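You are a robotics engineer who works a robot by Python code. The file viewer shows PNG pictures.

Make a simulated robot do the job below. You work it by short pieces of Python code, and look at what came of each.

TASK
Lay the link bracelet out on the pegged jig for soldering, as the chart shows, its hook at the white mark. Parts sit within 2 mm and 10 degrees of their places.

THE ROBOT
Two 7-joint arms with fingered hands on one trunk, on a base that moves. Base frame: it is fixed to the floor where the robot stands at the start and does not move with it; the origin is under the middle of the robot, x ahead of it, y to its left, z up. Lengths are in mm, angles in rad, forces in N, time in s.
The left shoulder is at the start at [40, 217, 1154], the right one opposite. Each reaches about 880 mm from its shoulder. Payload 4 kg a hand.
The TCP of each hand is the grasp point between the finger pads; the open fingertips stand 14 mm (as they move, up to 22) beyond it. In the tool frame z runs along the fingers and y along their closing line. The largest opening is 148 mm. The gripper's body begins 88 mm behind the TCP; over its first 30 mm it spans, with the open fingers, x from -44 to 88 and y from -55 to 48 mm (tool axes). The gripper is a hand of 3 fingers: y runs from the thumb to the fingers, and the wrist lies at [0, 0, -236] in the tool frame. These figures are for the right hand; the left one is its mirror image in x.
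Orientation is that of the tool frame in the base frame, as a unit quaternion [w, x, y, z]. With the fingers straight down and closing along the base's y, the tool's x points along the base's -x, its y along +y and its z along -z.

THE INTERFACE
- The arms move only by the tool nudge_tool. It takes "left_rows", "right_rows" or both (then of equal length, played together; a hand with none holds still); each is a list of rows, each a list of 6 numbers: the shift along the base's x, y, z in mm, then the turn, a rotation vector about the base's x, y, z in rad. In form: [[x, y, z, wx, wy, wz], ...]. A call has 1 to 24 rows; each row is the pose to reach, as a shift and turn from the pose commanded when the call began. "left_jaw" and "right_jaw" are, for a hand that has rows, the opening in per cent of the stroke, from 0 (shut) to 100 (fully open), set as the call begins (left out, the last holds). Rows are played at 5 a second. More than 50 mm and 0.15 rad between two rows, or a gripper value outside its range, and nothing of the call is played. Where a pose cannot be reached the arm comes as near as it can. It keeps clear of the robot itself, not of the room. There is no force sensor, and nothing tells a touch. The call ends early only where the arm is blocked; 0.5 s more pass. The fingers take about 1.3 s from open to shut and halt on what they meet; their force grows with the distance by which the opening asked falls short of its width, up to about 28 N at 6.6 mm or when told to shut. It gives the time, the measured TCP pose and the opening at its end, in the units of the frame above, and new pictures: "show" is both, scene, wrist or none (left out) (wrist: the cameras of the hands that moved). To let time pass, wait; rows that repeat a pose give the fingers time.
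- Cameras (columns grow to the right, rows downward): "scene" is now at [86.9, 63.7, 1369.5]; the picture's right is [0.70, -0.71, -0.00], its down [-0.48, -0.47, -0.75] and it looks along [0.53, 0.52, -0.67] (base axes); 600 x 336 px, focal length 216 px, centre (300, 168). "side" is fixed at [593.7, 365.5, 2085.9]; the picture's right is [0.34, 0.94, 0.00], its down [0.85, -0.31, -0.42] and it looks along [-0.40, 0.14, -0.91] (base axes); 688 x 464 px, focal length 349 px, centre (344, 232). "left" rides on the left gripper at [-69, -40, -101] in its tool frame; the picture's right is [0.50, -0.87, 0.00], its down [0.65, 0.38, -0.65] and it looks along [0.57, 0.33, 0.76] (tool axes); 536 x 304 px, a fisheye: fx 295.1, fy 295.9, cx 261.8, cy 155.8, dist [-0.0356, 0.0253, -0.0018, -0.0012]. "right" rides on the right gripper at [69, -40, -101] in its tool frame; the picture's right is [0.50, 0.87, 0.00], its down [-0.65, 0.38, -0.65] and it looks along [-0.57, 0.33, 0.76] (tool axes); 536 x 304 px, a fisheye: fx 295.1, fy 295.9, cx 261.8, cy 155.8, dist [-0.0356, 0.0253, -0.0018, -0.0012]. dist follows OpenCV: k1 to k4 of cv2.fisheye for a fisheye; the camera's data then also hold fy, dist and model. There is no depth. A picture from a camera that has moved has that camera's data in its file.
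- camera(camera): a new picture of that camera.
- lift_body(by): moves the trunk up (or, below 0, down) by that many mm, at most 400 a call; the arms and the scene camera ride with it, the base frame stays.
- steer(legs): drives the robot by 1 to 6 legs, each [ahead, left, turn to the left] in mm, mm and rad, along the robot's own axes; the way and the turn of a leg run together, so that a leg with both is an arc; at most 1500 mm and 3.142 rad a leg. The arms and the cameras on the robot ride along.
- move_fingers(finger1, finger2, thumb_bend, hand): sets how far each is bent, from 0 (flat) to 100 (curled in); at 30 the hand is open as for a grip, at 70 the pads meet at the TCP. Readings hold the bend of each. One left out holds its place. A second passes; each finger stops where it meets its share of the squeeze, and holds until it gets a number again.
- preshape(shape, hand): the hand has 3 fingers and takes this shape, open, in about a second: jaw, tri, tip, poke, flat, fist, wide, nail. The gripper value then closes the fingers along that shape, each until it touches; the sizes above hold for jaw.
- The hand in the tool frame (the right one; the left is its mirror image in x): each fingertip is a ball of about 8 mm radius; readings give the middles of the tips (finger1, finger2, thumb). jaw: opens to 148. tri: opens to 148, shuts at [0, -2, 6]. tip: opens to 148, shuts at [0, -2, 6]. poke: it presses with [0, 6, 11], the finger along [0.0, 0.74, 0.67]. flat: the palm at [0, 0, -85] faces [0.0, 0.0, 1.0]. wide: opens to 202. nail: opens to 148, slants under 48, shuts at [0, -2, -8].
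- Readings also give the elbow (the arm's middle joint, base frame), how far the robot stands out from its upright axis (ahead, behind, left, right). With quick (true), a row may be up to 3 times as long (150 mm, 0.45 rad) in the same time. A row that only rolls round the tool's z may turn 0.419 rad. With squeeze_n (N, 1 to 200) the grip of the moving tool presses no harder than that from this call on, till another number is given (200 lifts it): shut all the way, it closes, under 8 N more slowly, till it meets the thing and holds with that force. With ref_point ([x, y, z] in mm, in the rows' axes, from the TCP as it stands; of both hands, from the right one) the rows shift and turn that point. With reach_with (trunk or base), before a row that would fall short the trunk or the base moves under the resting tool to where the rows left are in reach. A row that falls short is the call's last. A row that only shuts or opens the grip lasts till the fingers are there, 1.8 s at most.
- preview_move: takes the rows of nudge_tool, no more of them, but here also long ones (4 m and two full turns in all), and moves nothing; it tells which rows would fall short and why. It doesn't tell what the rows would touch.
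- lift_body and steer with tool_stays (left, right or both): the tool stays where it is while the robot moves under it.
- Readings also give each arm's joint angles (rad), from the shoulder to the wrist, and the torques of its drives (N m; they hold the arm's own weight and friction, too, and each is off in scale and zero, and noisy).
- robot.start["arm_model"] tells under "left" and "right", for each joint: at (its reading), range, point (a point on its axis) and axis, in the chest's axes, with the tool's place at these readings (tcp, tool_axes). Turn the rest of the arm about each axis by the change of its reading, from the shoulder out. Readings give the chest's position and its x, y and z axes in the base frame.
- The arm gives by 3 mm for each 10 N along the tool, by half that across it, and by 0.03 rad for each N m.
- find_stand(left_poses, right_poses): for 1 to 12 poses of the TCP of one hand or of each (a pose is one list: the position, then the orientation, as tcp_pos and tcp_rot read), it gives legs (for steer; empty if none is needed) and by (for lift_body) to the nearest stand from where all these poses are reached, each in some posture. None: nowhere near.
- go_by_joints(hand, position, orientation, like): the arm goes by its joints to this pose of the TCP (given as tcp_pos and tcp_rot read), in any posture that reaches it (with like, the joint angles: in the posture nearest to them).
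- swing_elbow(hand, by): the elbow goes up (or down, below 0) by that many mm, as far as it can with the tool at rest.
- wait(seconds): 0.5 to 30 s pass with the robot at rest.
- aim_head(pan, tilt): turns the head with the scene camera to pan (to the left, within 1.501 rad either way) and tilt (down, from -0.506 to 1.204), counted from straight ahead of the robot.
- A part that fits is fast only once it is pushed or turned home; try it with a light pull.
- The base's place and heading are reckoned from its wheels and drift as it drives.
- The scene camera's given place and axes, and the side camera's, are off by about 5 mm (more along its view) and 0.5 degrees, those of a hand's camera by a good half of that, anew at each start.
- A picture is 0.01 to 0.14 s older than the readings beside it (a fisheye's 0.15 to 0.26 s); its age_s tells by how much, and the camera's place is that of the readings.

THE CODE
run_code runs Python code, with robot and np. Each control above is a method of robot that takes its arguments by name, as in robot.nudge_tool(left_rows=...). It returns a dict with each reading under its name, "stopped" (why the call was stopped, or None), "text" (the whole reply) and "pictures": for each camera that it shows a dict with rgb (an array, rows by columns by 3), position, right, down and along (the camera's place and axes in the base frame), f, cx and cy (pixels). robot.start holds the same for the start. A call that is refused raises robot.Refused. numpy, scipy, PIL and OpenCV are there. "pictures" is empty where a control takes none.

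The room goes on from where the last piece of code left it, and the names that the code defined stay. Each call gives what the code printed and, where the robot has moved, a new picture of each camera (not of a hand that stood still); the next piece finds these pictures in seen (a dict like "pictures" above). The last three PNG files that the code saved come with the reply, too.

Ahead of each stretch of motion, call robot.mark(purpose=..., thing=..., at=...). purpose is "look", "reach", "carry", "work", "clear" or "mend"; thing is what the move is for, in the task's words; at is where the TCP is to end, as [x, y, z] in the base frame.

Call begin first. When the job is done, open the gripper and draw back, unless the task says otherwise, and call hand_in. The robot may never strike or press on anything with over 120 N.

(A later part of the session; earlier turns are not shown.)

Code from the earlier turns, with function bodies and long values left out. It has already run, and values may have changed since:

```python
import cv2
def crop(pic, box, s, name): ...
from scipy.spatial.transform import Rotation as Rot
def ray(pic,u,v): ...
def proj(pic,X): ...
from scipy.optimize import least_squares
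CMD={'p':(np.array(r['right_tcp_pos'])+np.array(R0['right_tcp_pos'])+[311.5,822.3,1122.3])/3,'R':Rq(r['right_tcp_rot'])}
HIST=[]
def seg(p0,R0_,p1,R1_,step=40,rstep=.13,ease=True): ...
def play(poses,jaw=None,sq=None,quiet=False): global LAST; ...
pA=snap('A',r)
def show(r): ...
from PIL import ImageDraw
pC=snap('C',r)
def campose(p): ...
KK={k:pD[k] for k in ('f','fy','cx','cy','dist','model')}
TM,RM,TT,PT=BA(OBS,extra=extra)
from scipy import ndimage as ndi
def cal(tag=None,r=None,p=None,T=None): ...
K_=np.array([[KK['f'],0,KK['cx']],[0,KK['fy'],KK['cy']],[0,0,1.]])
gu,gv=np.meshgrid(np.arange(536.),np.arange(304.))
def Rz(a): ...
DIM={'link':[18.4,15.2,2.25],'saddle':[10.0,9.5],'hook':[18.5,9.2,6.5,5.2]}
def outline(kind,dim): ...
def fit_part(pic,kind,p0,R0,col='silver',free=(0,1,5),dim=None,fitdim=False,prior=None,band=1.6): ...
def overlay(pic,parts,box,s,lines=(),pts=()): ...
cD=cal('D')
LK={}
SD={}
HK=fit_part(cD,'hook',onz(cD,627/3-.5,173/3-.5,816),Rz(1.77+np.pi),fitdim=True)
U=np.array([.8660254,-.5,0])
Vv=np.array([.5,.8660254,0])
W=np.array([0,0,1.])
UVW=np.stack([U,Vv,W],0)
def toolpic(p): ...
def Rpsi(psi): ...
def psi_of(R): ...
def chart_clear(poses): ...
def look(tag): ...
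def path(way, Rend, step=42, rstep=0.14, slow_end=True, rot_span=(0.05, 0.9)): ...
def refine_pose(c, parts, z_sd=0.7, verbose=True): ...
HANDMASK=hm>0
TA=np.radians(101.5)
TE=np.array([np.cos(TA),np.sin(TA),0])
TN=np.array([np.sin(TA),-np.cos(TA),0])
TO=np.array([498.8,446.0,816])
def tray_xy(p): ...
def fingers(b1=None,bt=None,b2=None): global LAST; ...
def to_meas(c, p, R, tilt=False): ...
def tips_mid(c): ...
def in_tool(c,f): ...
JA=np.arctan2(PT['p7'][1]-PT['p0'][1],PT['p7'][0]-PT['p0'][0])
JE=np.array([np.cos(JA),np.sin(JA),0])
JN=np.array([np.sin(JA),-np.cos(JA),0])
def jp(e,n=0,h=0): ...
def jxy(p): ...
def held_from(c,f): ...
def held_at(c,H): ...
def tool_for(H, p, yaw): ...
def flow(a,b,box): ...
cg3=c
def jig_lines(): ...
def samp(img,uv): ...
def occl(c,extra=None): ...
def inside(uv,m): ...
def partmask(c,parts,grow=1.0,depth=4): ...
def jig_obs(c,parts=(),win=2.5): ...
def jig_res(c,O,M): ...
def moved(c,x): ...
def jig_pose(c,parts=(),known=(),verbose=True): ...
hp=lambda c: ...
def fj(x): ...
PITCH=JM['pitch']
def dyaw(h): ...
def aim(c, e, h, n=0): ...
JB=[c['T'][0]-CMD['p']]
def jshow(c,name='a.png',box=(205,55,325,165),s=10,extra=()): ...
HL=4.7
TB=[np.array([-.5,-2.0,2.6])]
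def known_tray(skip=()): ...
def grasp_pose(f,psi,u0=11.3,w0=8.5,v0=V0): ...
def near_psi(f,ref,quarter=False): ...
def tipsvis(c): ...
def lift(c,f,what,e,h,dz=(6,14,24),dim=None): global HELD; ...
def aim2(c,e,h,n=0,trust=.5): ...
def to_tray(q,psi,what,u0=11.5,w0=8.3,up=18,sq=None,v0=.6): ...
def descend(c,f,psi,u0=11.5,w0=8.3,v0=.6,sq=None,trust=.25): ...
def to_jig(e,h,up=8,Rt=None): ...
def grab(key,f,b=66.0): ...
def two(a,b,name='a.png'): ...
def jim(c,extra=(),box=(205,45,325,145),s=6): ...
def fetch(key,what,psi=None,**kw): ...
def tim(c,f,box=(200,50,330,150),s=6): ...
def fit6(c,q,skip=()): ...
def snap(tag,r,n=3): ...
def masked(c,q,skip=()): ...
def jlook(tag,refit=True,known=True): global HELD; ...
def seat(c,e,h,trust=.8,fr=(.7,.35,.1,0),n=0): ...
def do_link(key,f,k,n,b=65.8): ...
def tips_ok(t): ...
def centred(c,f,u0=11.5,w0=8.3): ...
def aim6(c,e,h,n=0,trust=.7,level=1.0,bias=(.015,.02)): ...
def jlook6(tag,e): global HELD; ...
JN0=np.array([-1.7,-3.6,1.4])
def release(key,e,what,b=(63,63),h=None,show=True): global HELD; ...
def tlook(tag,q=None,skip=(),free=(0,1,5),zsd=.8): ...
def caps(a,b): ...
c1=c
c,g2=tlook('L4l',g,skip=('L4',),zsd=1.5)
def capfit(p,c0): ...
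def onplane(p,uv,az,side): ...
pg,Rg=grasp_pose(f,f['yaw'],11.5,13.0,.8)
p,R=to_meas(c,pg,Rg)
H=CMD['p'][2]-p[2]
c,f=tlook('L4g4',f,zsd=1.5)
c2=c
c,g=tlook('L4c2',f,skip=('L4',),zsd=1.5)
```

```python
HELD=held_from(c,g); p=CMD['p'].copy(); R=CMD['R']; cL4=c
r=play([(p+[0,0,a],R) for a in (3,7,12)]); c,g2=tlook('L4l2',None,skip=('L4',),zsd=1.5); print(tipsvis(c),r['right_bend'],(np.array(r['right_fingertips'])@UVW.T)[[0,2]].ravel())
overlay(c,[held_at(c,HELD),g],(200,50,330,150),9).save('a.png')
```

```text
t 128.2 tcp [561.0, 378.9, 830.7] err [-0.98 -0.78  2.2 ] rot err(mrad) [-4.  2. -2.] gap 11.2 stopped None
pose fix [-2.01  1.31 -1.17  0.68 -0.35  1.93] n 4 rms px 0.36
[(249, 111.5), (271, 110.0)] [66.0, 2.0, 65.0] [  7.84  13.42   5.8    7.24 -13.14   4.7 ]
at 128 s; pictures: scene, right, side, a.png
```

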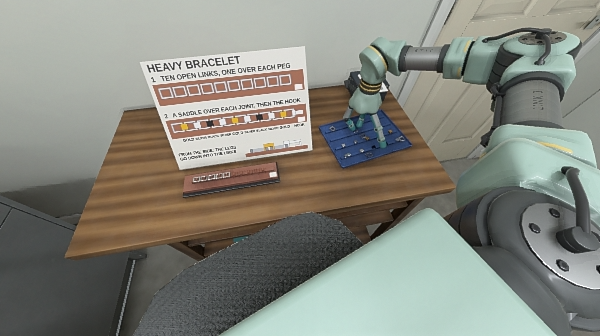

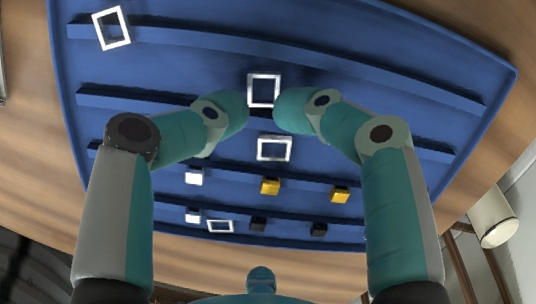

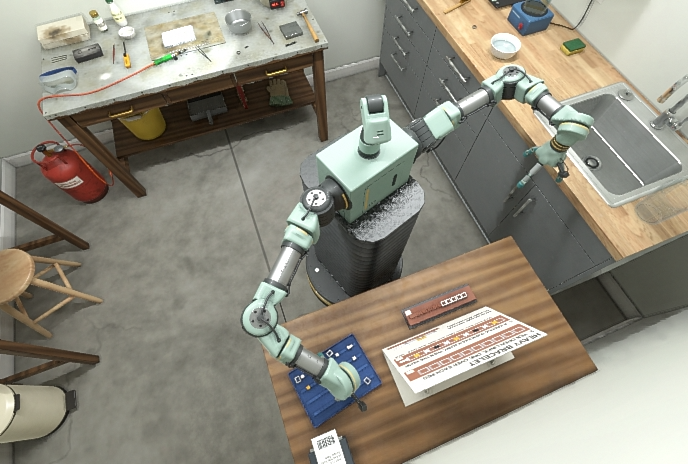

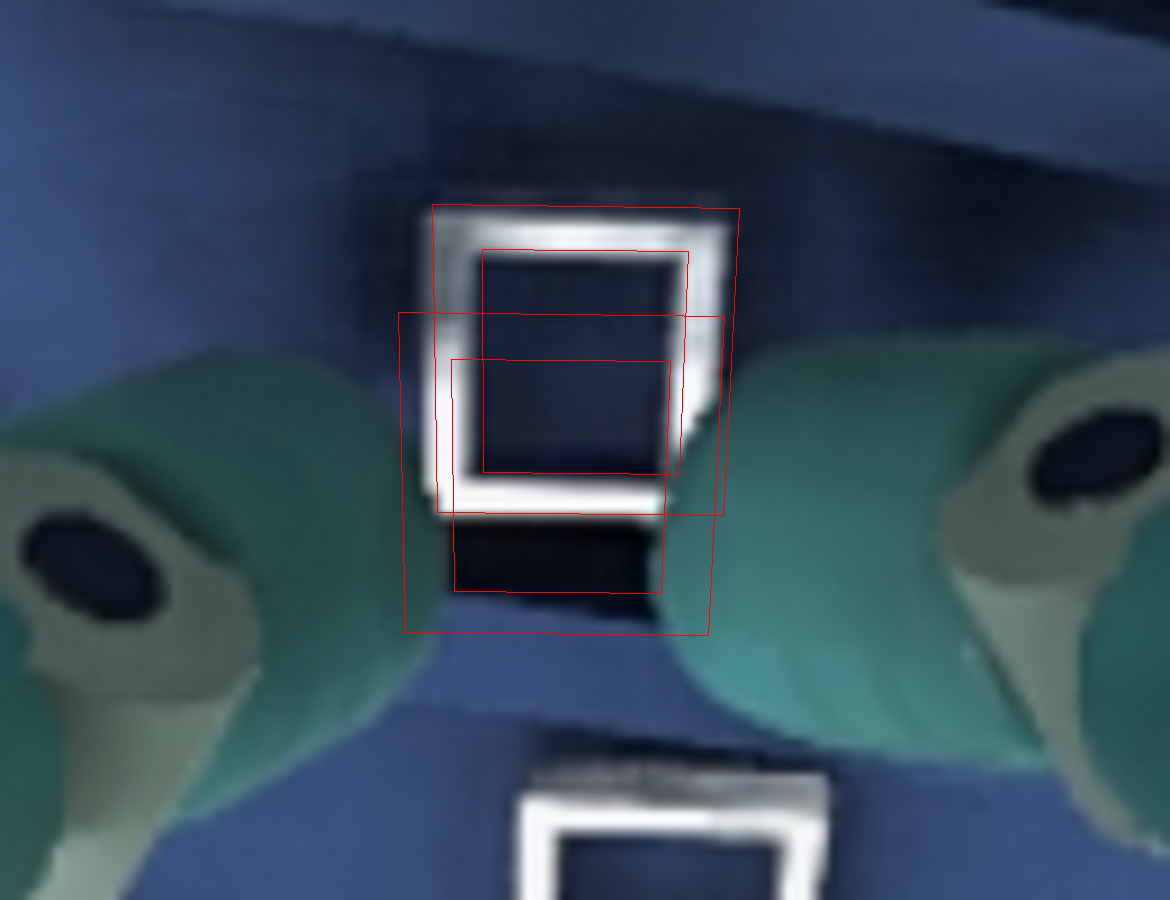

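```python
HELD=None
f=fit_part(c,'link',g['p'],g['R']); LK['L4']=f; print(tray_xy(f['p']),np.degrees(f['yaw']))
def Rtilt(psi,th):
    R=Rpsi(psi); return Rot.from_rotvec(-th*(R@Vv)).as_matrix()@R
NW=-5.3
def nail_pose(xy,zc,psi,th,u0=9.5,v0=.6):
    R=Rtilt(psi,th); return np.array([xy[0],xy[1],zc])-R@(u0*U+v0*Vv+NW*W),R
ZF=803.0
def obst_dist(X,skip=()):
    # distance of points to rails, rim and parts in the tray
    e=(X-TO)@TE; n=(X-TO)@TN; z=X[:,2]; out={}
    def bd(de,dn,dz): return np.sqrt(np.clip(de,0,None)**2+np.clip(dn,0,None)**2+np.clip(dz,0,None)**2)
    for k,n0 in enumerate((-39.5,0,39.5,79)): out['rail%d'%k]=bd(np.abs(e+85.5)-114,np.abs(n-n0)-3.65,z-809.4)
    out['rim']=np.minimum.reduce([bd(0*e,n+67,z-815),bd(0*e,107-n,z-815),bd(36-e,0*n,z-815),bd(e+207,0*n,z-815)])
    for k,q in list(LK.items())+list(SD.items())+([('H',HK)] if HK is not None else []):
        if k in skip: continue
        d=(X-q['p'])@q['R']; out[k]=bd(np.abs(d[:,0])-q['dim'][0]/2,np.abs(d[:,1])-q['dim'][1]/2,d[:,2])
    return out
def nail_clear(p,R,g,skip=()):
    res={}
    for nm,az in (('f1',30),('f2',150),('th',-90)):
        er=np.array([np.cos(np.radians(az)),np.sin(np.radians(az)),0]); r=g/2+8
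        pts=np.array([er*(r+2+18.7*s)+W*(NW-10.4*s) for s in np.linspace(0,1,8)]); X=p+pts@R.T
        o={k:float((v-np.linspace(9.7,10.8,8)).min()) for k,v in obst_dist(X,skip).items()}; k=min(o,key=o.get); res[nm]=(k,round(o[k],1))
    return res
for th in (12,15):
  for dpsi in (0,-5):
    pg,Rg=nail_pose(f['p'],ZF+10,f['yaw']+np.radians(dpsi),np.radians(th))
    print(th,dpsi,[nail_clear(pg,Rg,g_,('L4',)) for g_ in (23,15)])
```

```text
[-73.89  56.65] 20.527744416272018
12 0 [{'f1': ('rail3', -0.1), 'f2': ('L7', 2.7), 'th': ('rail2', 2.5)}, {'f1': ('rail3', 1.4), 'f2': ('rail2', 1.0), 'th': ('rail2', 1.3)}]
12 -5 [{'f1': ('rail3', 1.2), 'f2': ('L7', 2.8), 'th': ('rail3', 3.7)}, {'f1': ('rail3', 2.6), 'f2': ('rail2', 1.1), 'th': ('rail2', 2.5)}]
15 0 [{'f1': ('rail3', -0.6), 'f2': ('L7', 4.3), 'th': ('rail2', 2.4)}, {'f1': ('rail3', 0.8), 'f2': ('rail2', 2.0), 'th': ('rail2', 1.3)}]
15 -5 [{'f1': ('rail3', 0.5), 'f2': ('L7', 4.3), 'th': ('rail3', 2.9)}, {'f1': ('rail3', 1.9), 'f2': ('rail2', 2.1), 'th': ('rail2', 2.6)}]
at 128 s; pictures: none, as the robot has not moved
```

```python
TH=np.radians(13); psi=f['yaw']-np.radians(3)
pg,Rg=nail_pose(f['p'],ZF+10,psi,TH,u0=10.0); print(pg,CMD['p'])
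off=np.array([-3.5,.9,2.8]); ph=pg+[0,0,22]-off
ps=seg(CMD['p'],CMD['R'],ph+[0,0,12],Rg,rstep=.08)+[(ph+[0,0,a],Rg) for a in (10,7,4,2,0)]
r=play(ps,jaw=15.5,sq=5); show(r)
c=look('N1'); t,R=c['T']; c.update(cal(p=c,T=((t+2*(CMD['p']+off))/3,R))); crop(c,(100,0,420,240),4.5,'a.png')
```

```text
[558.43 382.16 810.09] [561.98 379.68 828.5 ]
t 130.7 tcp [561.3, 380.6, 830.0] err [-0.63 -0.66  0.71] rot err(mrad) [-7.  2.  0.] gap 23.9 stopped None
time 130.7
right_tcp_pos [561.3, 380.6, 830.0]
right_tcp_rot [0.049, 0.987, -0.108, -0.104]
right_finger_gap 23.9
right_shape nail
right_bend [71.0, 70.0, 57.0]
right_fingertips [[15.6, 9.0, -8.4], [-16.2, 9.6, -8.4], [0.2, -18.5, -9.4]]
(pictures until still: 6 )
at 131 s; pictures: scene, right, side, a.png
```

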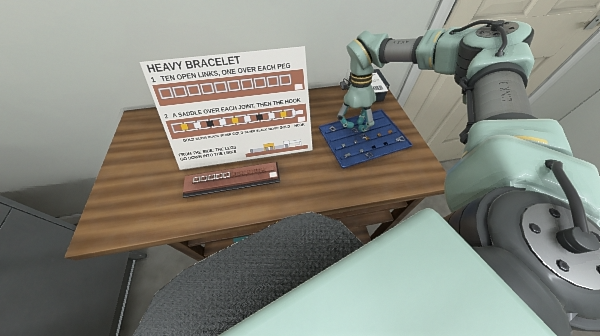

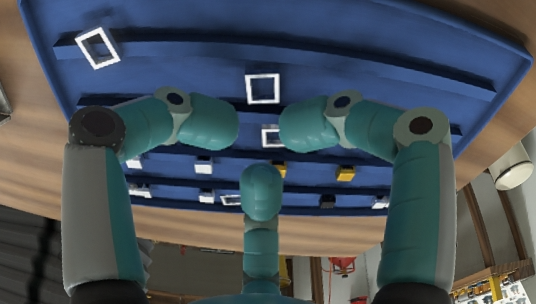

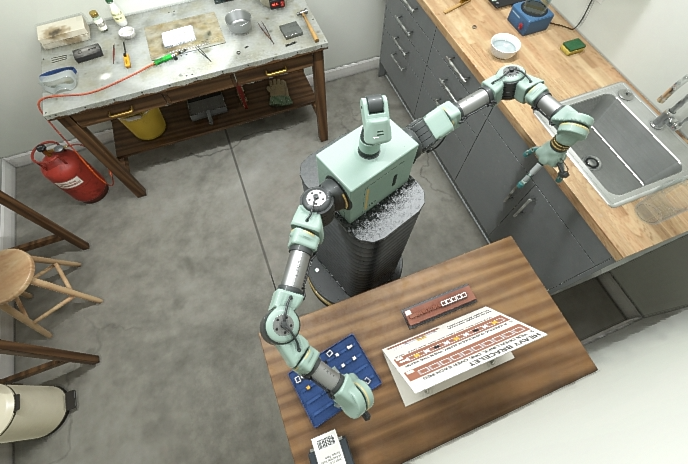

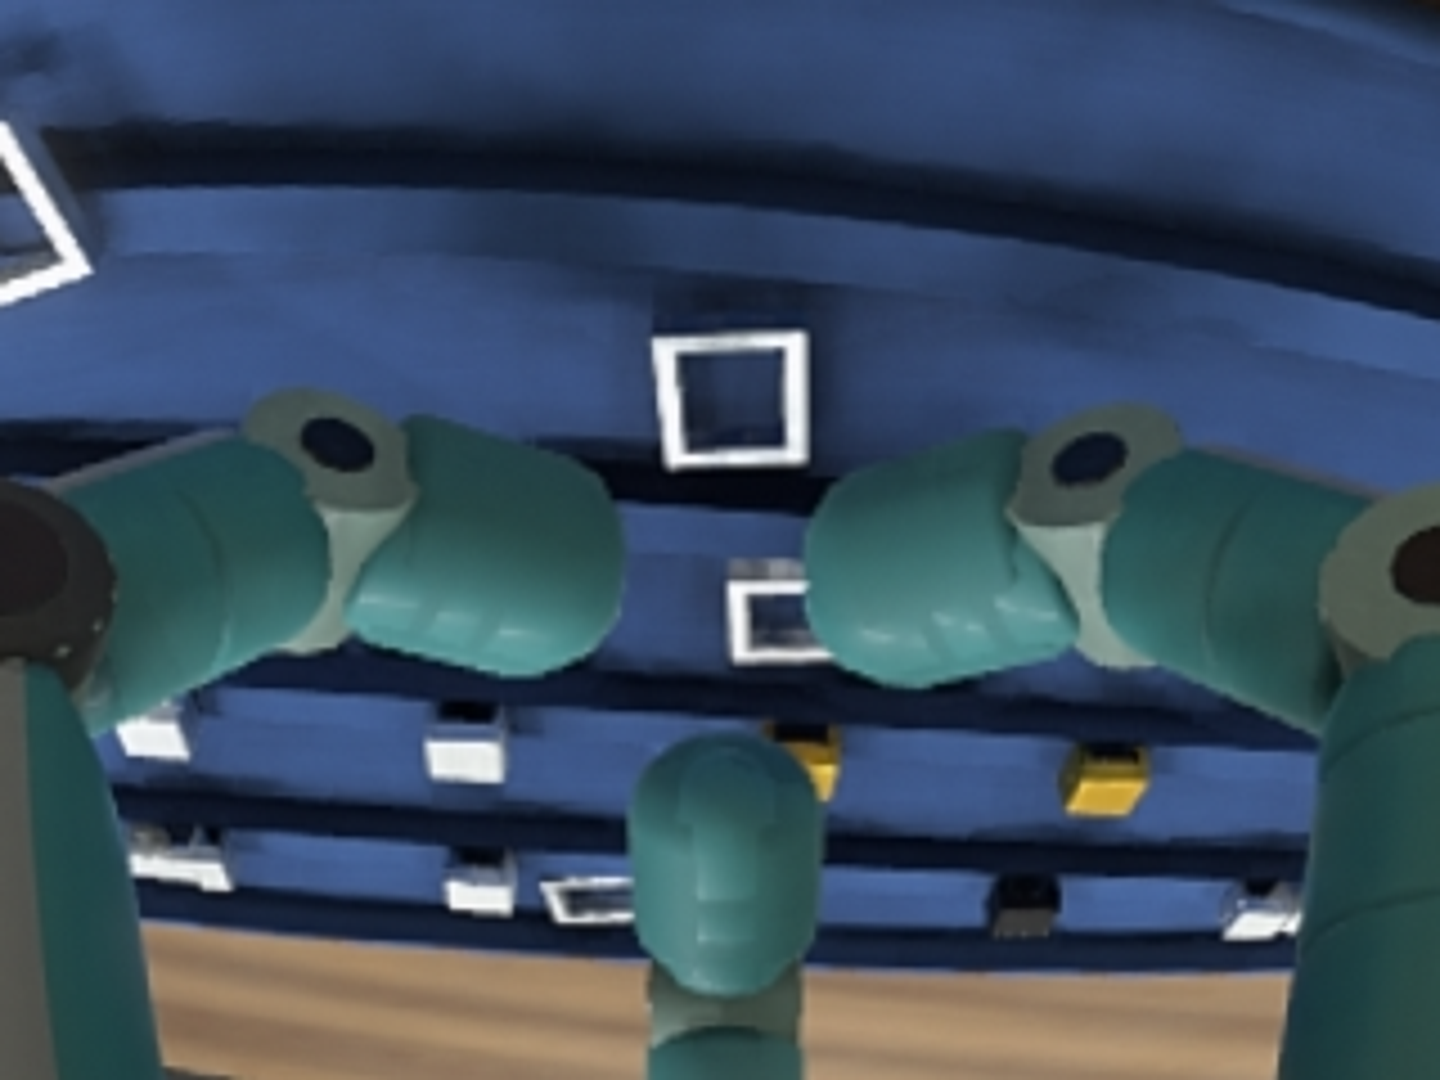

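```python
HM_JAW=HANDMASK.copy(); hm=np.zeros((304,536),np.uint8)
cv2.fillPoly(hm,[np.array(z,np.int32) for z in ([[60,304],[60,112],[160,83],[192,88],[232,102],[243,125],[225,153],[165,148],[125,165],[145,304]],[[466,304],[462,112],[360,86],[325,92],[285,104],[274,128],[298,155],[352,152],[392,168],[375,304]],[[238,304],[236,175],[260,158],[286,175],[284,304]])],1)
HM_NAIL=hm>0; HANDMASK=HM_NAIL
TB[0]=off.copy(); c=refine_pose(c,known_tray(),z_sd=1.5); f=fit_part(c,'link',f['p'],f['R']); print(f['p'],c['T'][0]-CMD['p'])
pg,Rg=nail_pose(f['p'],ZF+10,psi,TH,u0=10.0,v0=-.2); p,R=to_meas(c,pg,Rg); p[2]+=2; H=CMD['p'][2]-p[2]; print(p-CMD['p'])
r=play([(p+[0,0,H*k],R) for k in (.8,.6,.4,.2,.05,0)],jaw=17.6)
c,f=tlook('N2',f,zsd=1.5); cN2=c; print(c['T'][0]-pg,(np.array(r['right_fingertips'])@UVW.T).ravel())
overlay(c,[f],(190,70,330,200),8).save('a.png')
```

```text
pose fix [ 0.4   1.54  0.   -0.53 -0.67  1.8 ] n 4 rms px 0.17
[569.2  384.87 807.  ] [-2.17  2.13  1.98]
[ -0.93  -2.01 -19.18]
t 132.3 tcp [561.1, 378.6, 810.6] err [ 0.1  -0.66  0.5 ] rot err(mrad) [-7.  2.  3.] gap 25.7 stopped None
(pictures until still: 11 )
pose fix [ 0.21  1.67  0.84  0.83 -0.3   1.87] n 3 rms px 0.11
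part moved [ 0.38 -0.13] in tool [12.36 -0.23  3.07] 2.8 rms 25.0 true-cmd [-2.17  1.84  2.71]
[ 0.   -0.29  2.73] [ 10.59  17.66  -7.9  -21.42   0.1   -8.1   10.28 -18.2   -7.8 ]
at 132 s; pictures: scene, right, side, a.png
```

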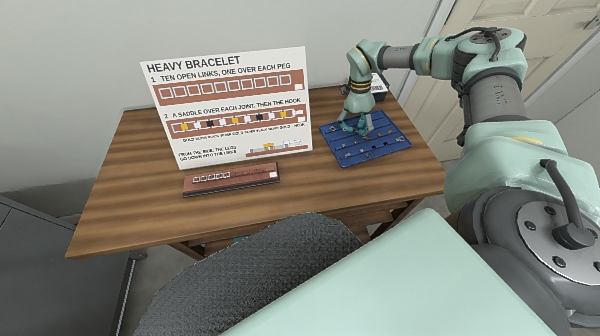

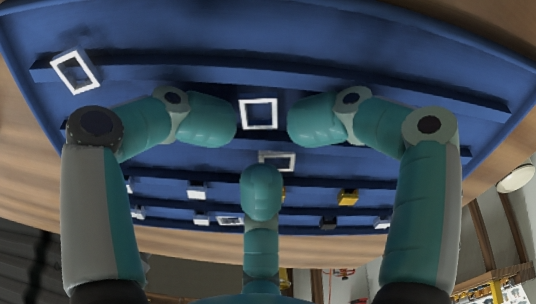

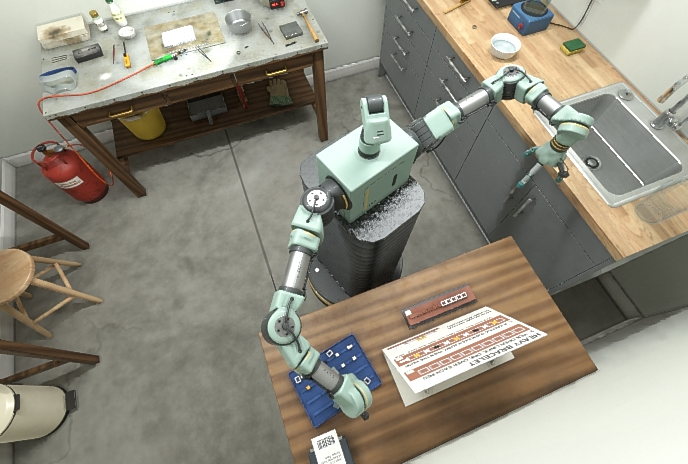

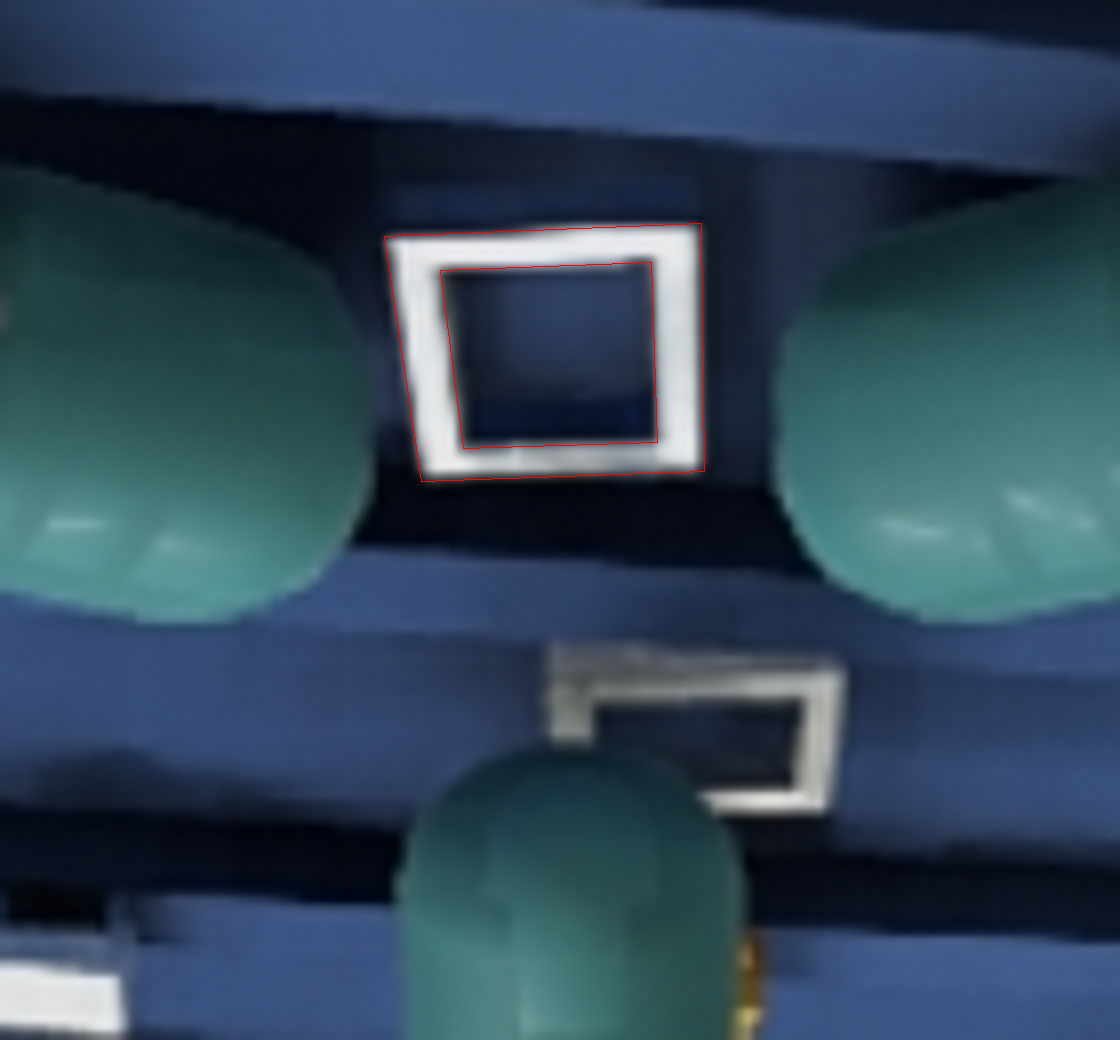

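```python
def ncaps(a,b): return dict(th=flow(a,b,(160,86,188,108)),f1=flow(a,b,(336,86,364,108)),f2=flow(a,b,(240,195,283,230)))
p=CMD['p']-1.0*(CMD['R']@Vv)-[0,0,3.5]; R=CMD['R']
r=play([(p+[0,0,2],R),(p,R)]); c,f=tlook('N3',f,zsd=1.5); cN3=c; print(c['T'][0]-pg,ncaps(cN2,c),r['right_joint torques'],HIST[-2][2]['right_joint torques'])
overlay(c,[f],(190,70,330,200),6).save('a.png')
```

```text
t 133.0 tcp [560.6, 378.8, 809.4] err [-0.1  -1.41  2.8 ] rot err(mrad) [-9. -0.  4.] gap 26.0 stopped None
(pictures until still: 11 )
pose fix [-0.5   0.33  1.79  0.09  0.22 -0.03] n 1 rms px 0.02
part moved [-0.09 -0.18] in tool [12.12  0.12  1.44] 2.8 rms 25.4 true-cmd [-2.2   1.02  4.54]
[-0.33 -0.16  1.06] {'th': array([-0.02,  0.05], dtype=float32), 'f1': array([0.51, 0.35], dtype=float32), 'f2': array([0.18, 1.31], dtype=float32)} [13.02, 0.62, 4.54, -0.39, 0.06, 0.12, 0.0] [14.72, -0.33, 5.45, -1.34, -0.03, -0.01, -0.05]
at 133 s; pictures: scene, side, a.png
```

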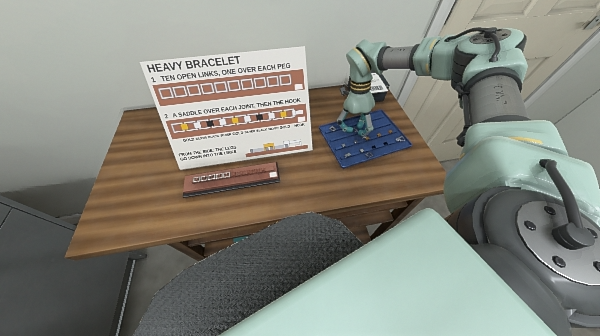

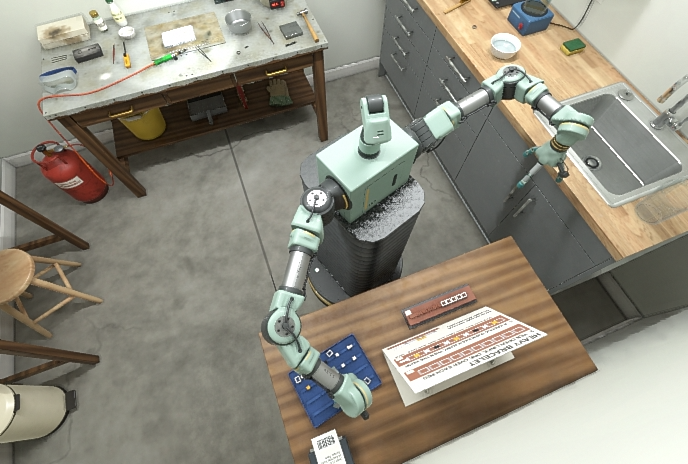

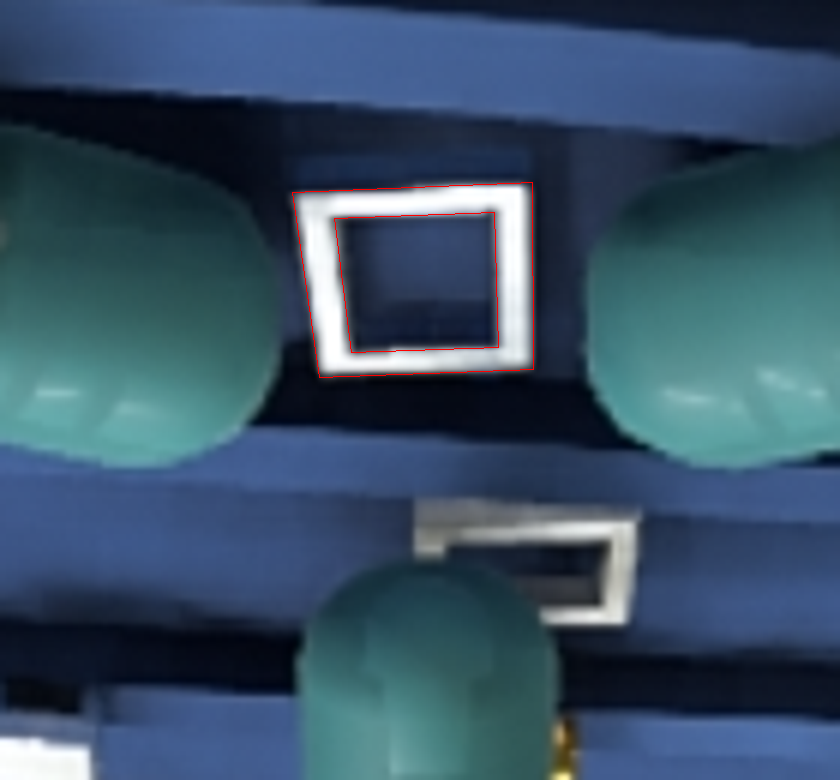

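```python
r=play([(CMD['p'].copy(),CMD['R'])],jaw=10.8,sq=5); c,g=tlook('N4',f,skip=('L4',),zsd=1.5); cN4=c; print(c['T'][0]-pg,(np.array(r['right_fingertips'])@UVW.T).ravel())
overlay(c,[g],(190,70,330,200),7).save('a.png')
```

```text
t 134.3 tcp [559.8, 378.9, 808.6] err [-0.9  -1.31  2.  ] rot err(mrad) [-8.  1. -5.] gap 17.4 stopped None
(pictures until still: 8 )
pose fix [-1.12  0.76 -1.09  1.74 -2.76  2.35] n 2 rms px 0.14
part moved [-0.43 -1.33] in tool [11.75  1.45 -0.56] -2.0 rms 23.8 true-cmd [-3.13  0.97  2.48]
[-1.26 -0.2  -1.  ] [  6.78  15.46  -9.   -13.69  -0.28 -10.6    7.57 -14.11  -7.8 ]
at 134 s; pictures: scene, right, side, a.png
```

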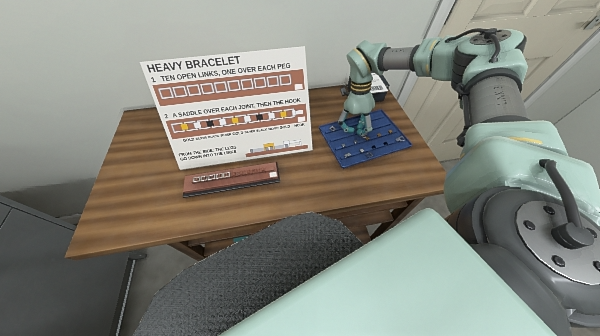

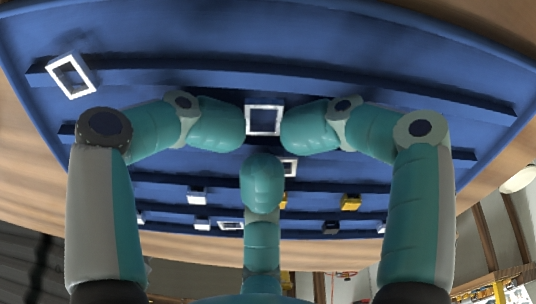

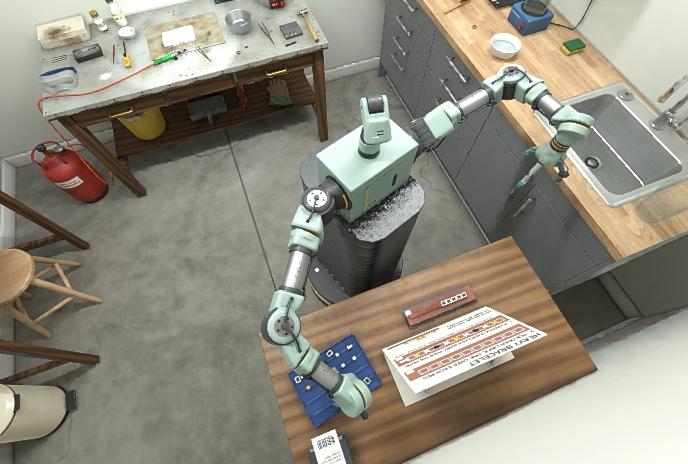

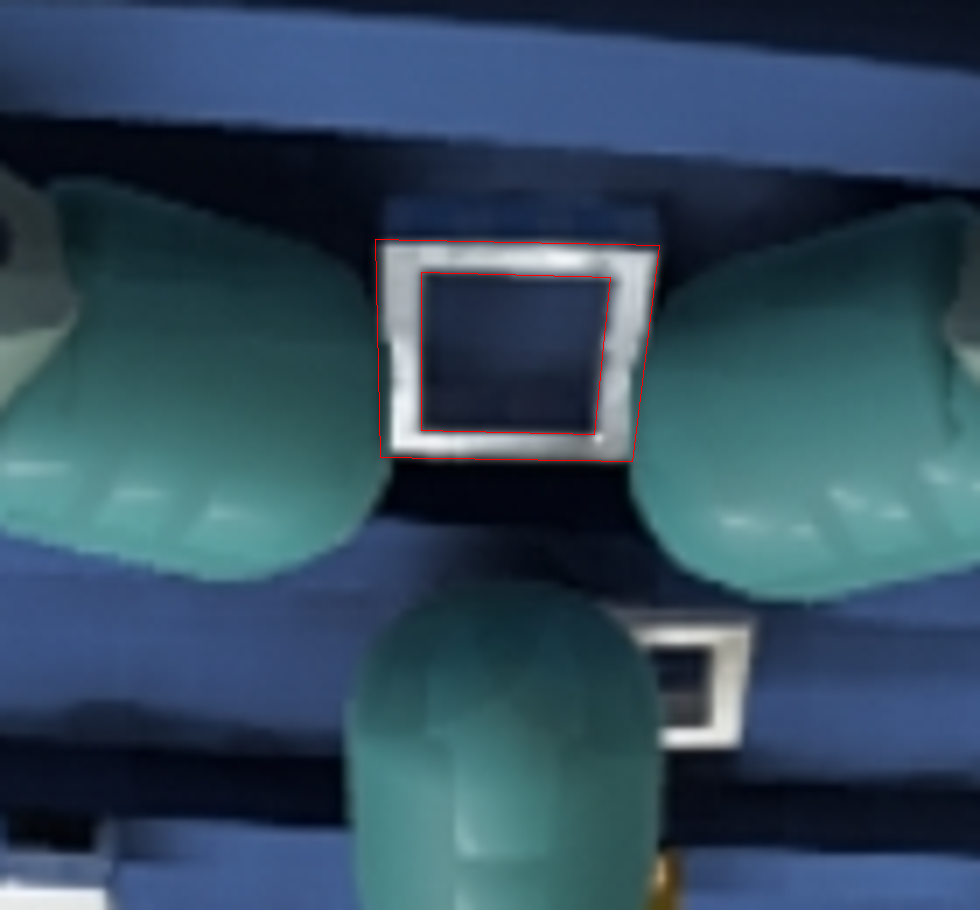

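```python
HELD=held_from(c,g); p=CMD['p'].copy(); R=CMD['R']
robot.mark(purpose="carry", thing="link 6 to its peg", at=[430,785,832])
r=play([(p+[0,0,a],R) for a in (3,8,15)]); c,_=tlook('N5',None,skip=('L4',),zsd=1.5); print((np.array(r['right_fingertips'])@UVW.T).ravel())
overlay(c,[held_at(c,HELD),g],(190,60,330,190),7).save('a.png')
```

```text
t 135.5 tcp [560.1, 377.1, 824.0] err [-0.6  -3.11  2.4 ] rot err(mrad) [-5.  1. -3.] gap 17.5 stopped None
(pictures until still: 4 )
pose fix [-0.58  0.94 -0.24  1.39 -1.62  2.08] n 2 rms px 0.1
[  7.6   14.43  -9.4  -13.69  -0.28 -10.6    7.57 -14.11  -7.8 ]
at 135 s; pictures: scene, right, side, a.png
```

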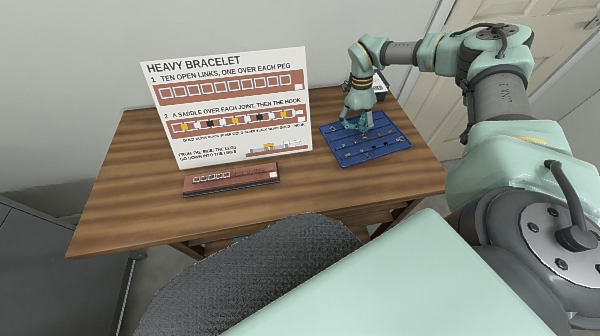

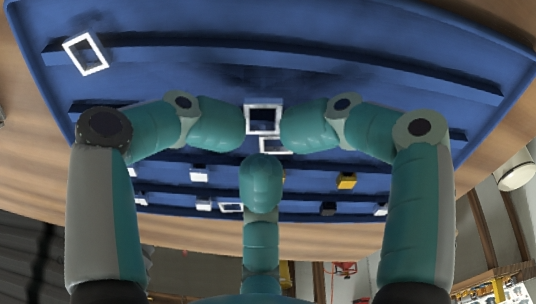

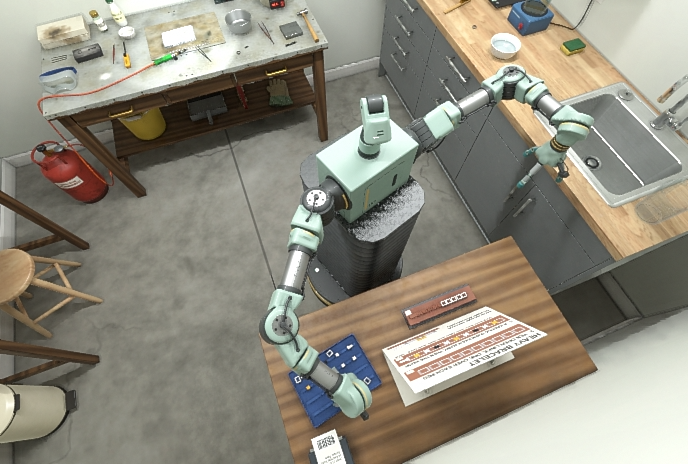

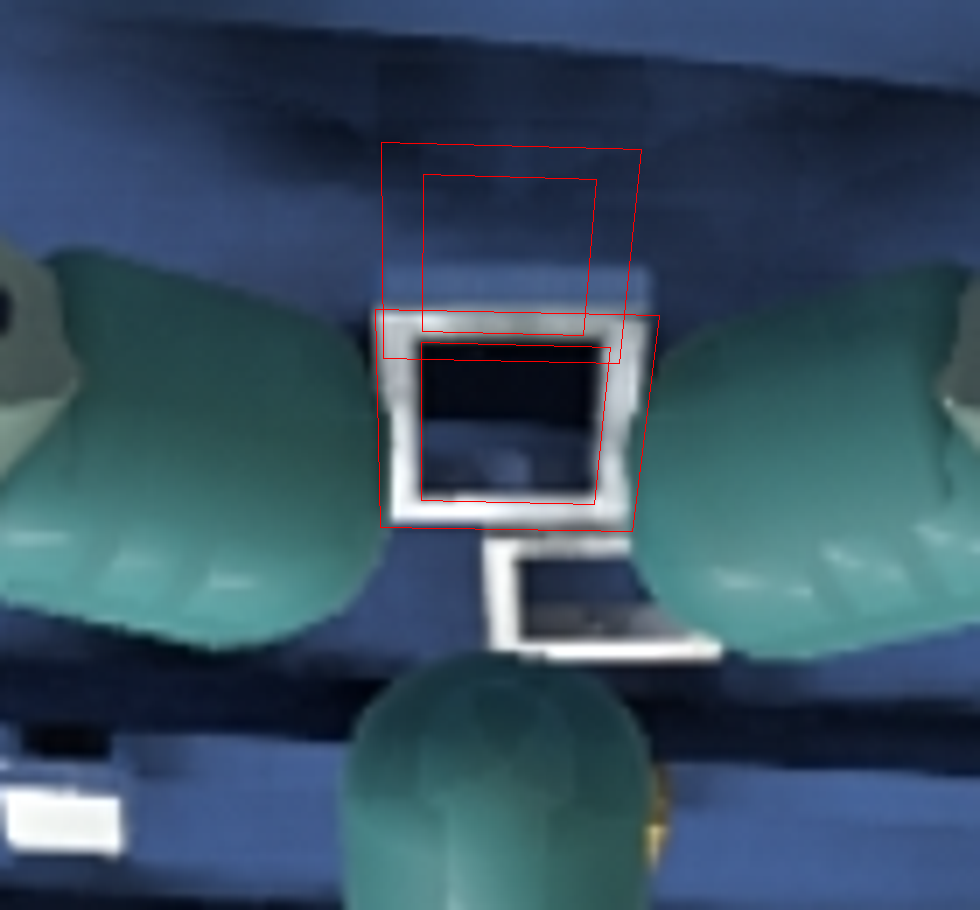

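```python
q=held_at(c,HELD); g=fit_part(c,'link',q['p'],q['R']); print(in_tool(c,g),g['rms']); HELD=held_from(c,g); del LK['L4']
def tool_keep(H,p,yaw,ref=np.pi/2):
    R=Rz(ref-psi_of(CMD['R']))@CMD['R']; a=R@H['R'][:,0]; d=(yaw-np.arctan2(a[1],a[0])+np.pi/2)%np.pi-np.pi/2
    R=Rz(d)@R; return np.array(p)-R@H['p'],R
Rt=tool_keep(HELD,jp(4*PITCH,0,HL),JA); print(Rt[0],np.degrees(psi_of(Rt[1])))
to_jig(4*PITCH,HL,up=10,Rt=Rt); c=jlook('hover'); g=fit6(c,held_at(c,HELD)); print(jxy(g['p']),g['R'][:,2]@JE,g['R'][:,2]@JN,g['rms'])
overlay(c,[held_at(c,HELD)],(190,40,330,200),7,lines=jig_lines()).save('a.png')
```

```text
(array([12.28,  1.23, -0.69]), np.float64(-0.14897040466290032)) 31.84712119833162
[431.39 780.77 829.39] 91.7758327569681
17 rows, chart clear 7
Traceback (most recent call last):
  File "code76", line 7, in <module>
    to_jig(4*PITCH,HL,up=10,Rt=Rt); c=jlook('hover'); g=fit6(c,held_at(c,HELD)); print(jxy(g['p']),g['R'][:,2]@JE,g['R'][:,2]@JN,g['rms'])
    ~~~~~~^^^^^^^^^^^^^^^^^^^^^^^^
  File "code48", line 8, in to_jig
    ps=path(way,Rt_,step=48,rot_span=(.03,.85))+[(pt+[0,0,up+a],Rt_) for a in (4,1.5,0)]; cl=chart_clear(ps); print(len(ps),'rows, chart clear',round(cl)); assert cl>10
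                                                                                                                                                                   ^^^^^
AssertionError
at 135 s; pictures: none, as the robot has not moved
```

```python
def to_jig(e,h,up=8,Rt=None,**kw):
    pt,Rt_=tool_for(HELD,jp(e,0,h),JA) if Rt is None else Rt
    pt=pt-JN0; P0=CMD['p']
    for wx,wy,span in ((450,505,.85),(440,490,.7),(425,470,.6),(415,440,.55)):
        d=np.array([wx,wy])-P0[:2]; way=[[*(P0[:2]+d/np.linalg.norm(d)*min(20,np.linalg.norm(d)/3)),862]]
        if P0[0]>wx+10: way+=[[wx,wy,866]]
        way+=[pt+[0,-12,up+24],pt+[0,0,up+15],pt+[0,0,up+8]]
        ps=path(way,Rt_,step=48,rot_span=(.03,span))+[(pt+[0,0,up+a],Rt_) for a in (4,1.5,0)]; cl=chart_clear(ps)
        if cl>17: break
    print(len(ps),'rows, chart clear',round(cl)); assert cl>12
    JB[0]=JN0.copy()
    if len(ps)>24: play(ps[:4],quiet=True); ps=ps[4:]
    return play(ps,**kw)
to_jig(4*PITCH,HL,up=10,Rt=Rt); c=jlook('hover'); g=fit6(c,held_at(c,HELD)); print(jxy(g['p']),g['R'][:,2]@JE,g['R'][:,2]@JN,g['rms'])
overlay(c,[held_at(c,HELD)],(190,40,330,200),7,lines=jig_lines()).save('a.png')
```

```text
19 rows, chart clear 18
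t 140.0 tcp [431.6, 784.2, 839.1] err [-1.49 -0.17  1.11] rot err(mrad) [-1. -3. -3.] gap 17.5 stopped None
hover held uvw [12.58  1.16 -0.76] rms 26.1 | on jig e,n,h [83.87 -0.73 13.91] yaw 0.1 | true-cmd [-2.37 -3.62  0.64] obs 31
[81.18 -0.58 11.28] 0.05439264263877142 0.034962569602457035 25.675650494322372
at 140 s; pictures: scene, right, side, a.png
```

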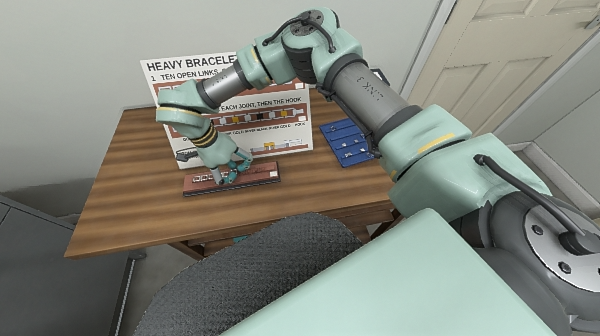

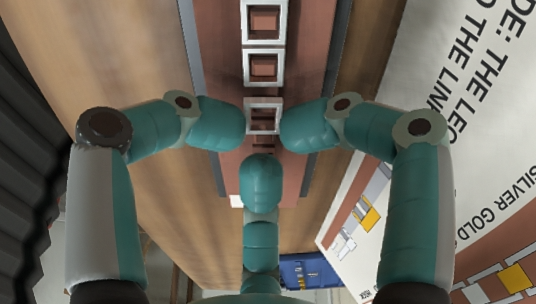

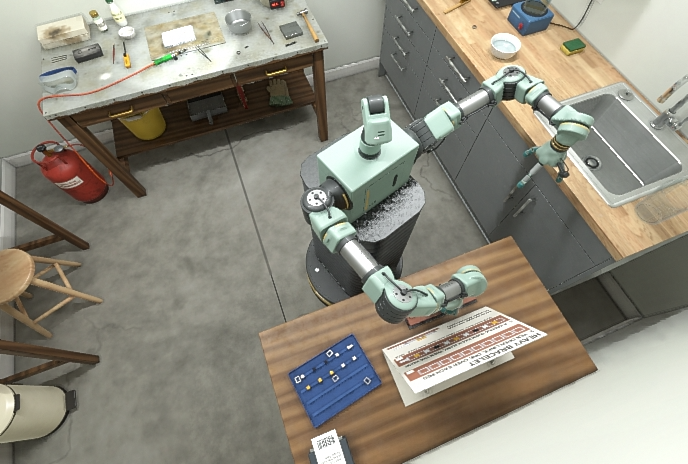

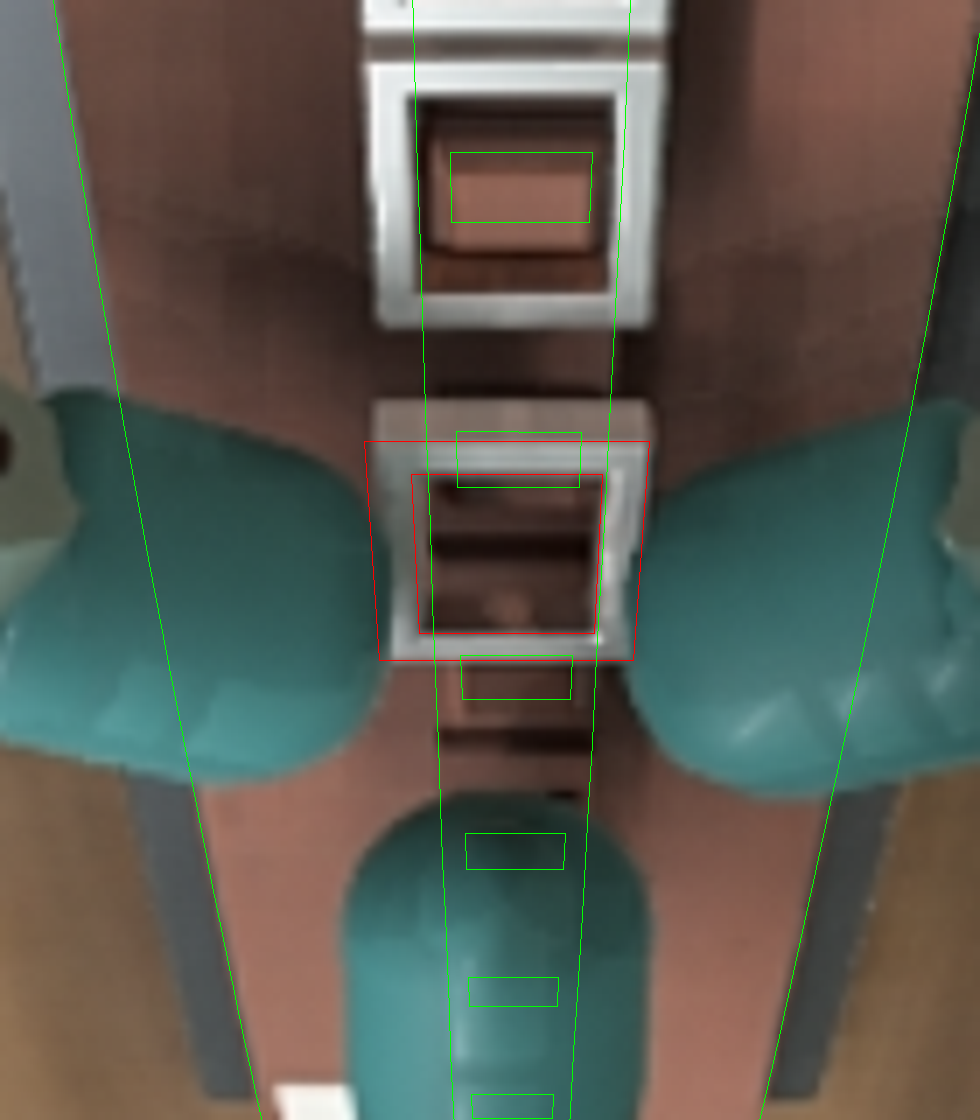

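```python
cH=c
TRM=dict(sp=39.5,hw=3.65,z=809.4)
def tp_(e,n,z): return TO*[1,1,0]+np.multiply.outer(e,TE)+np.multiply.outer(n,TN)+np.multiply.outer(z,[0,0,1.])
def tray_obs(c,parts,win=2.5):
    x=c['rgb'].astype(float); lum=ndi.gaussian_filter(np.log(x[...,2]+x[...,1]+15),.5); blue=(x[...,2]>x[...,0]+8)|(x.max(-1)<45)
    m=occl(c,partmask(c,parts,1.5,7)|~ndi.binary_closing(blue,iterations=1)); O=[]; t=np.arange(-win-1,win+1.01,.1)
    cam=tray_xy(c['position'])
    for k in (-1,0,1,2):
        for sg in (-1,1):
            n0=k*TRM['sp']+sg*TRM['hw']
            for e in np.arange(-192,22,9.):
                X0=tp_(e,n0,TRM['z']); dist=np.linalg.norm(X0-c['position'])
                if dist>215: continue
                uv=[proj(c,tp_(e+de+0*t,n0+sg*t,TRM['z']+0*t)) for de in (-3,-1.5,0,1.5,3)]
                if not inside(np.vstack(uv),m): continue
                ppm=np.linalg.norm(uv[2][-1]-uv[2][0])/(t[-1]-t[0])
                if ppm<.9: continue
                y=np.mean([ndi.map_coordinates(lum,[q[:,1],q[:,0]],order=1) for q in uv],0); y=ndi.gaussian_filter1d(np.exp(y),2.5); g=-np.gradient(y)
                i=10+np.argmax(g[10:-10]); lo,hi=max(i-9,0),i+10
                if i in(10,len(t)-11) or y[lo]/y[min(hi,len(y)-1)]<1.22: continue
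                w=np.clip(g[lo:hi]-g[i]*.5,0,None); a=(t[lo:hi]*w).sum()/w.sum()
                O.append((k,sg,*proj(c,tp_(e,n0+sg*a,TRM['z']))[0],ppm))
    return np.array(O).reshape(-1,5)
def rays_(c,uv):
    xy=cv2.fisheye.undistortPoints(np.array(uv,float).reshape(-1,1,2),K_,np.array(KK['dist'],float)).reshape(-1,2); return np.c_[xy,np.ones(len(xy))]
def tray_res(c,O,rc,M=None):
    M=M or TRM
    if not len(O): return np.zeros(0)
    o,Rc=campose(c); d=rc@Rc.T; X=o+d*((M['z']-o[2])/d[:,2])[:,None]
    return ((X-TO)@TN-O[:,0]*M['sp']-O[:,1]*M['hw'])*O[:,4]/.4
ALLP0={'L5':dict(kind='link',p=tp_(0,39.5,812.9),R=Rz(TA),dim=np.array(DIM['link']))}
def tray_pose(c,parts,pts,verbose=True,zsd=1.5):
    c0=c; x=np.zeros(6)
    for win in (2.8,1.5):
        O=tray_obs(c,parts,win); rc=rays_(c,O[:,2:4]) if len(O) else None; ob=[]
        for q in pts:
            cu=proj(c,q['p']+1.1*outline(q['kind'],q['dim'])[0][:4]@q['R'].T)
            if inside(cu,occl(c)) and np.linalg.norm(q['p']-c['position'])<200:
                f=fit_part(c,q['kind'],q['p'],q['R'],col=q.get('col','silver'),free=(0,1))
                if f['rms']<30 and np.linalg.norm(f['p']-q['p'])<5: ob.append((q['p'],proj(c,f['p'])[0],.5 if q['kind']=='link' else 1.2))
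        def fr(x):
            d=moved(c0,x); return np.concatenate([tray_res(d,O,rc)]+[(proj(d,X)[0]-uv)/s for X,uv,s in ob]+[x/[2,2,zsd,4,4,4]])
        s=least_squares(fr,x,loss='soft_l1'); x=s.x; c=moved(c0,x)
    sd=np.sqrt(np.diag(np.linalg.inv(s.jac.T@s.jac)))
    if verbose: print('tray fix',x,'sd',sd[:3],'edges',len(O),'pts',len(ob),'rms',round(float(np.sqrt(np.mean(s.fun[:-6]**2))),2))
    c['O']=O; return c
L4f=dict(f); allp=list(LK.values())+list(SD.values())+[HK,L4f]
HANDMASK=HM_JAW; cD2=tray_pose(cD,allp+[ALLP0['L5']],known_tray()); cg3b=tray_pose(cg3,allp+[ALLP0['L5']],known_tray()); c2b=tray_pose(c2,allp,known_tray())
HANDMASK=HM_NAIL; cN2b=tray_pose(cN2,allp,known_tray()); cN4b=tray_pose(cN4,allp,known_tray())
for cc_ in (cD2,cg3b,c2b,cN2b,cN4b):
    O=cc_['O']; rs=tray_res(cc_,O,rays_(cc_,O[:,2:4]))*.4/O[:,4]; print({(int(k),int(s)):round(float(np.median(rs[(O[:,0]==k)&(O[:,1]==s)])),2) for k,s in sorted({tuple(o[:2]) for o in O})})
im=overlay(cN4b,[],(0,0,536,250),3); d=ImageDraw.Draw(im)
for o in cN4b['O']: u,v=(o[2:4]+.5)*3; d.ellipse([u-2,v-2,u+2,v+2],fill=(255,255,0))
im.save('a.png')
```

```text
tray fix [-0.   -0.01  0.1   0.04 -0.16  0.57] sd [0.37 0.81 0.58] edges 10 pts 1 rms 0.32
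tray fix [-0.1   0.02  0.12 -0.71  0.51  2.72] sd [0.16 0.55 0.32] edges 29 pts 3 rms 0.58
tray fix [-0.1   0.25  0.01 -1.17  3.72  1.13] sd [0.2  0.31 0.34] edges 30 pts 4 rms 0.57
tray fix [ 0.01 -0.02  0.18 -0.57  1.69  2.76] sd [0.47 0.38 0.41] edges 25 pts 2 rms 0.54
tray fix [ 0.06 -0.02  0.06  1.33  2.6   3.4 ] sd [0.47 0.36 0.39] edges 21 pts 3 rms 0.43
{(0, -1): -0.1, (0, 1): 0.12, (1, -1): -0.1, (1, 1): 0.05, (2, -1): -0.05, (2, 1): 0.02}
{(0, 1): 0.05, (1, -1): -0.14, (1, 1): 0.11, (2, -1): -0.09, (2, 1): 0.17}
{(-1, 1): -0.08, (0, 1): 0.06, (1, 1): -0.0, (2, -1): -0.22, (2, 1): 0.02}
{(0, 1): 0.04, (2, -1): -0.28, (2, 1): -0.01}
{(0, 1): 0.05, (2, -1): -0.23, (2, 1): 0.01}
at 140 s; pictures: a.png
```

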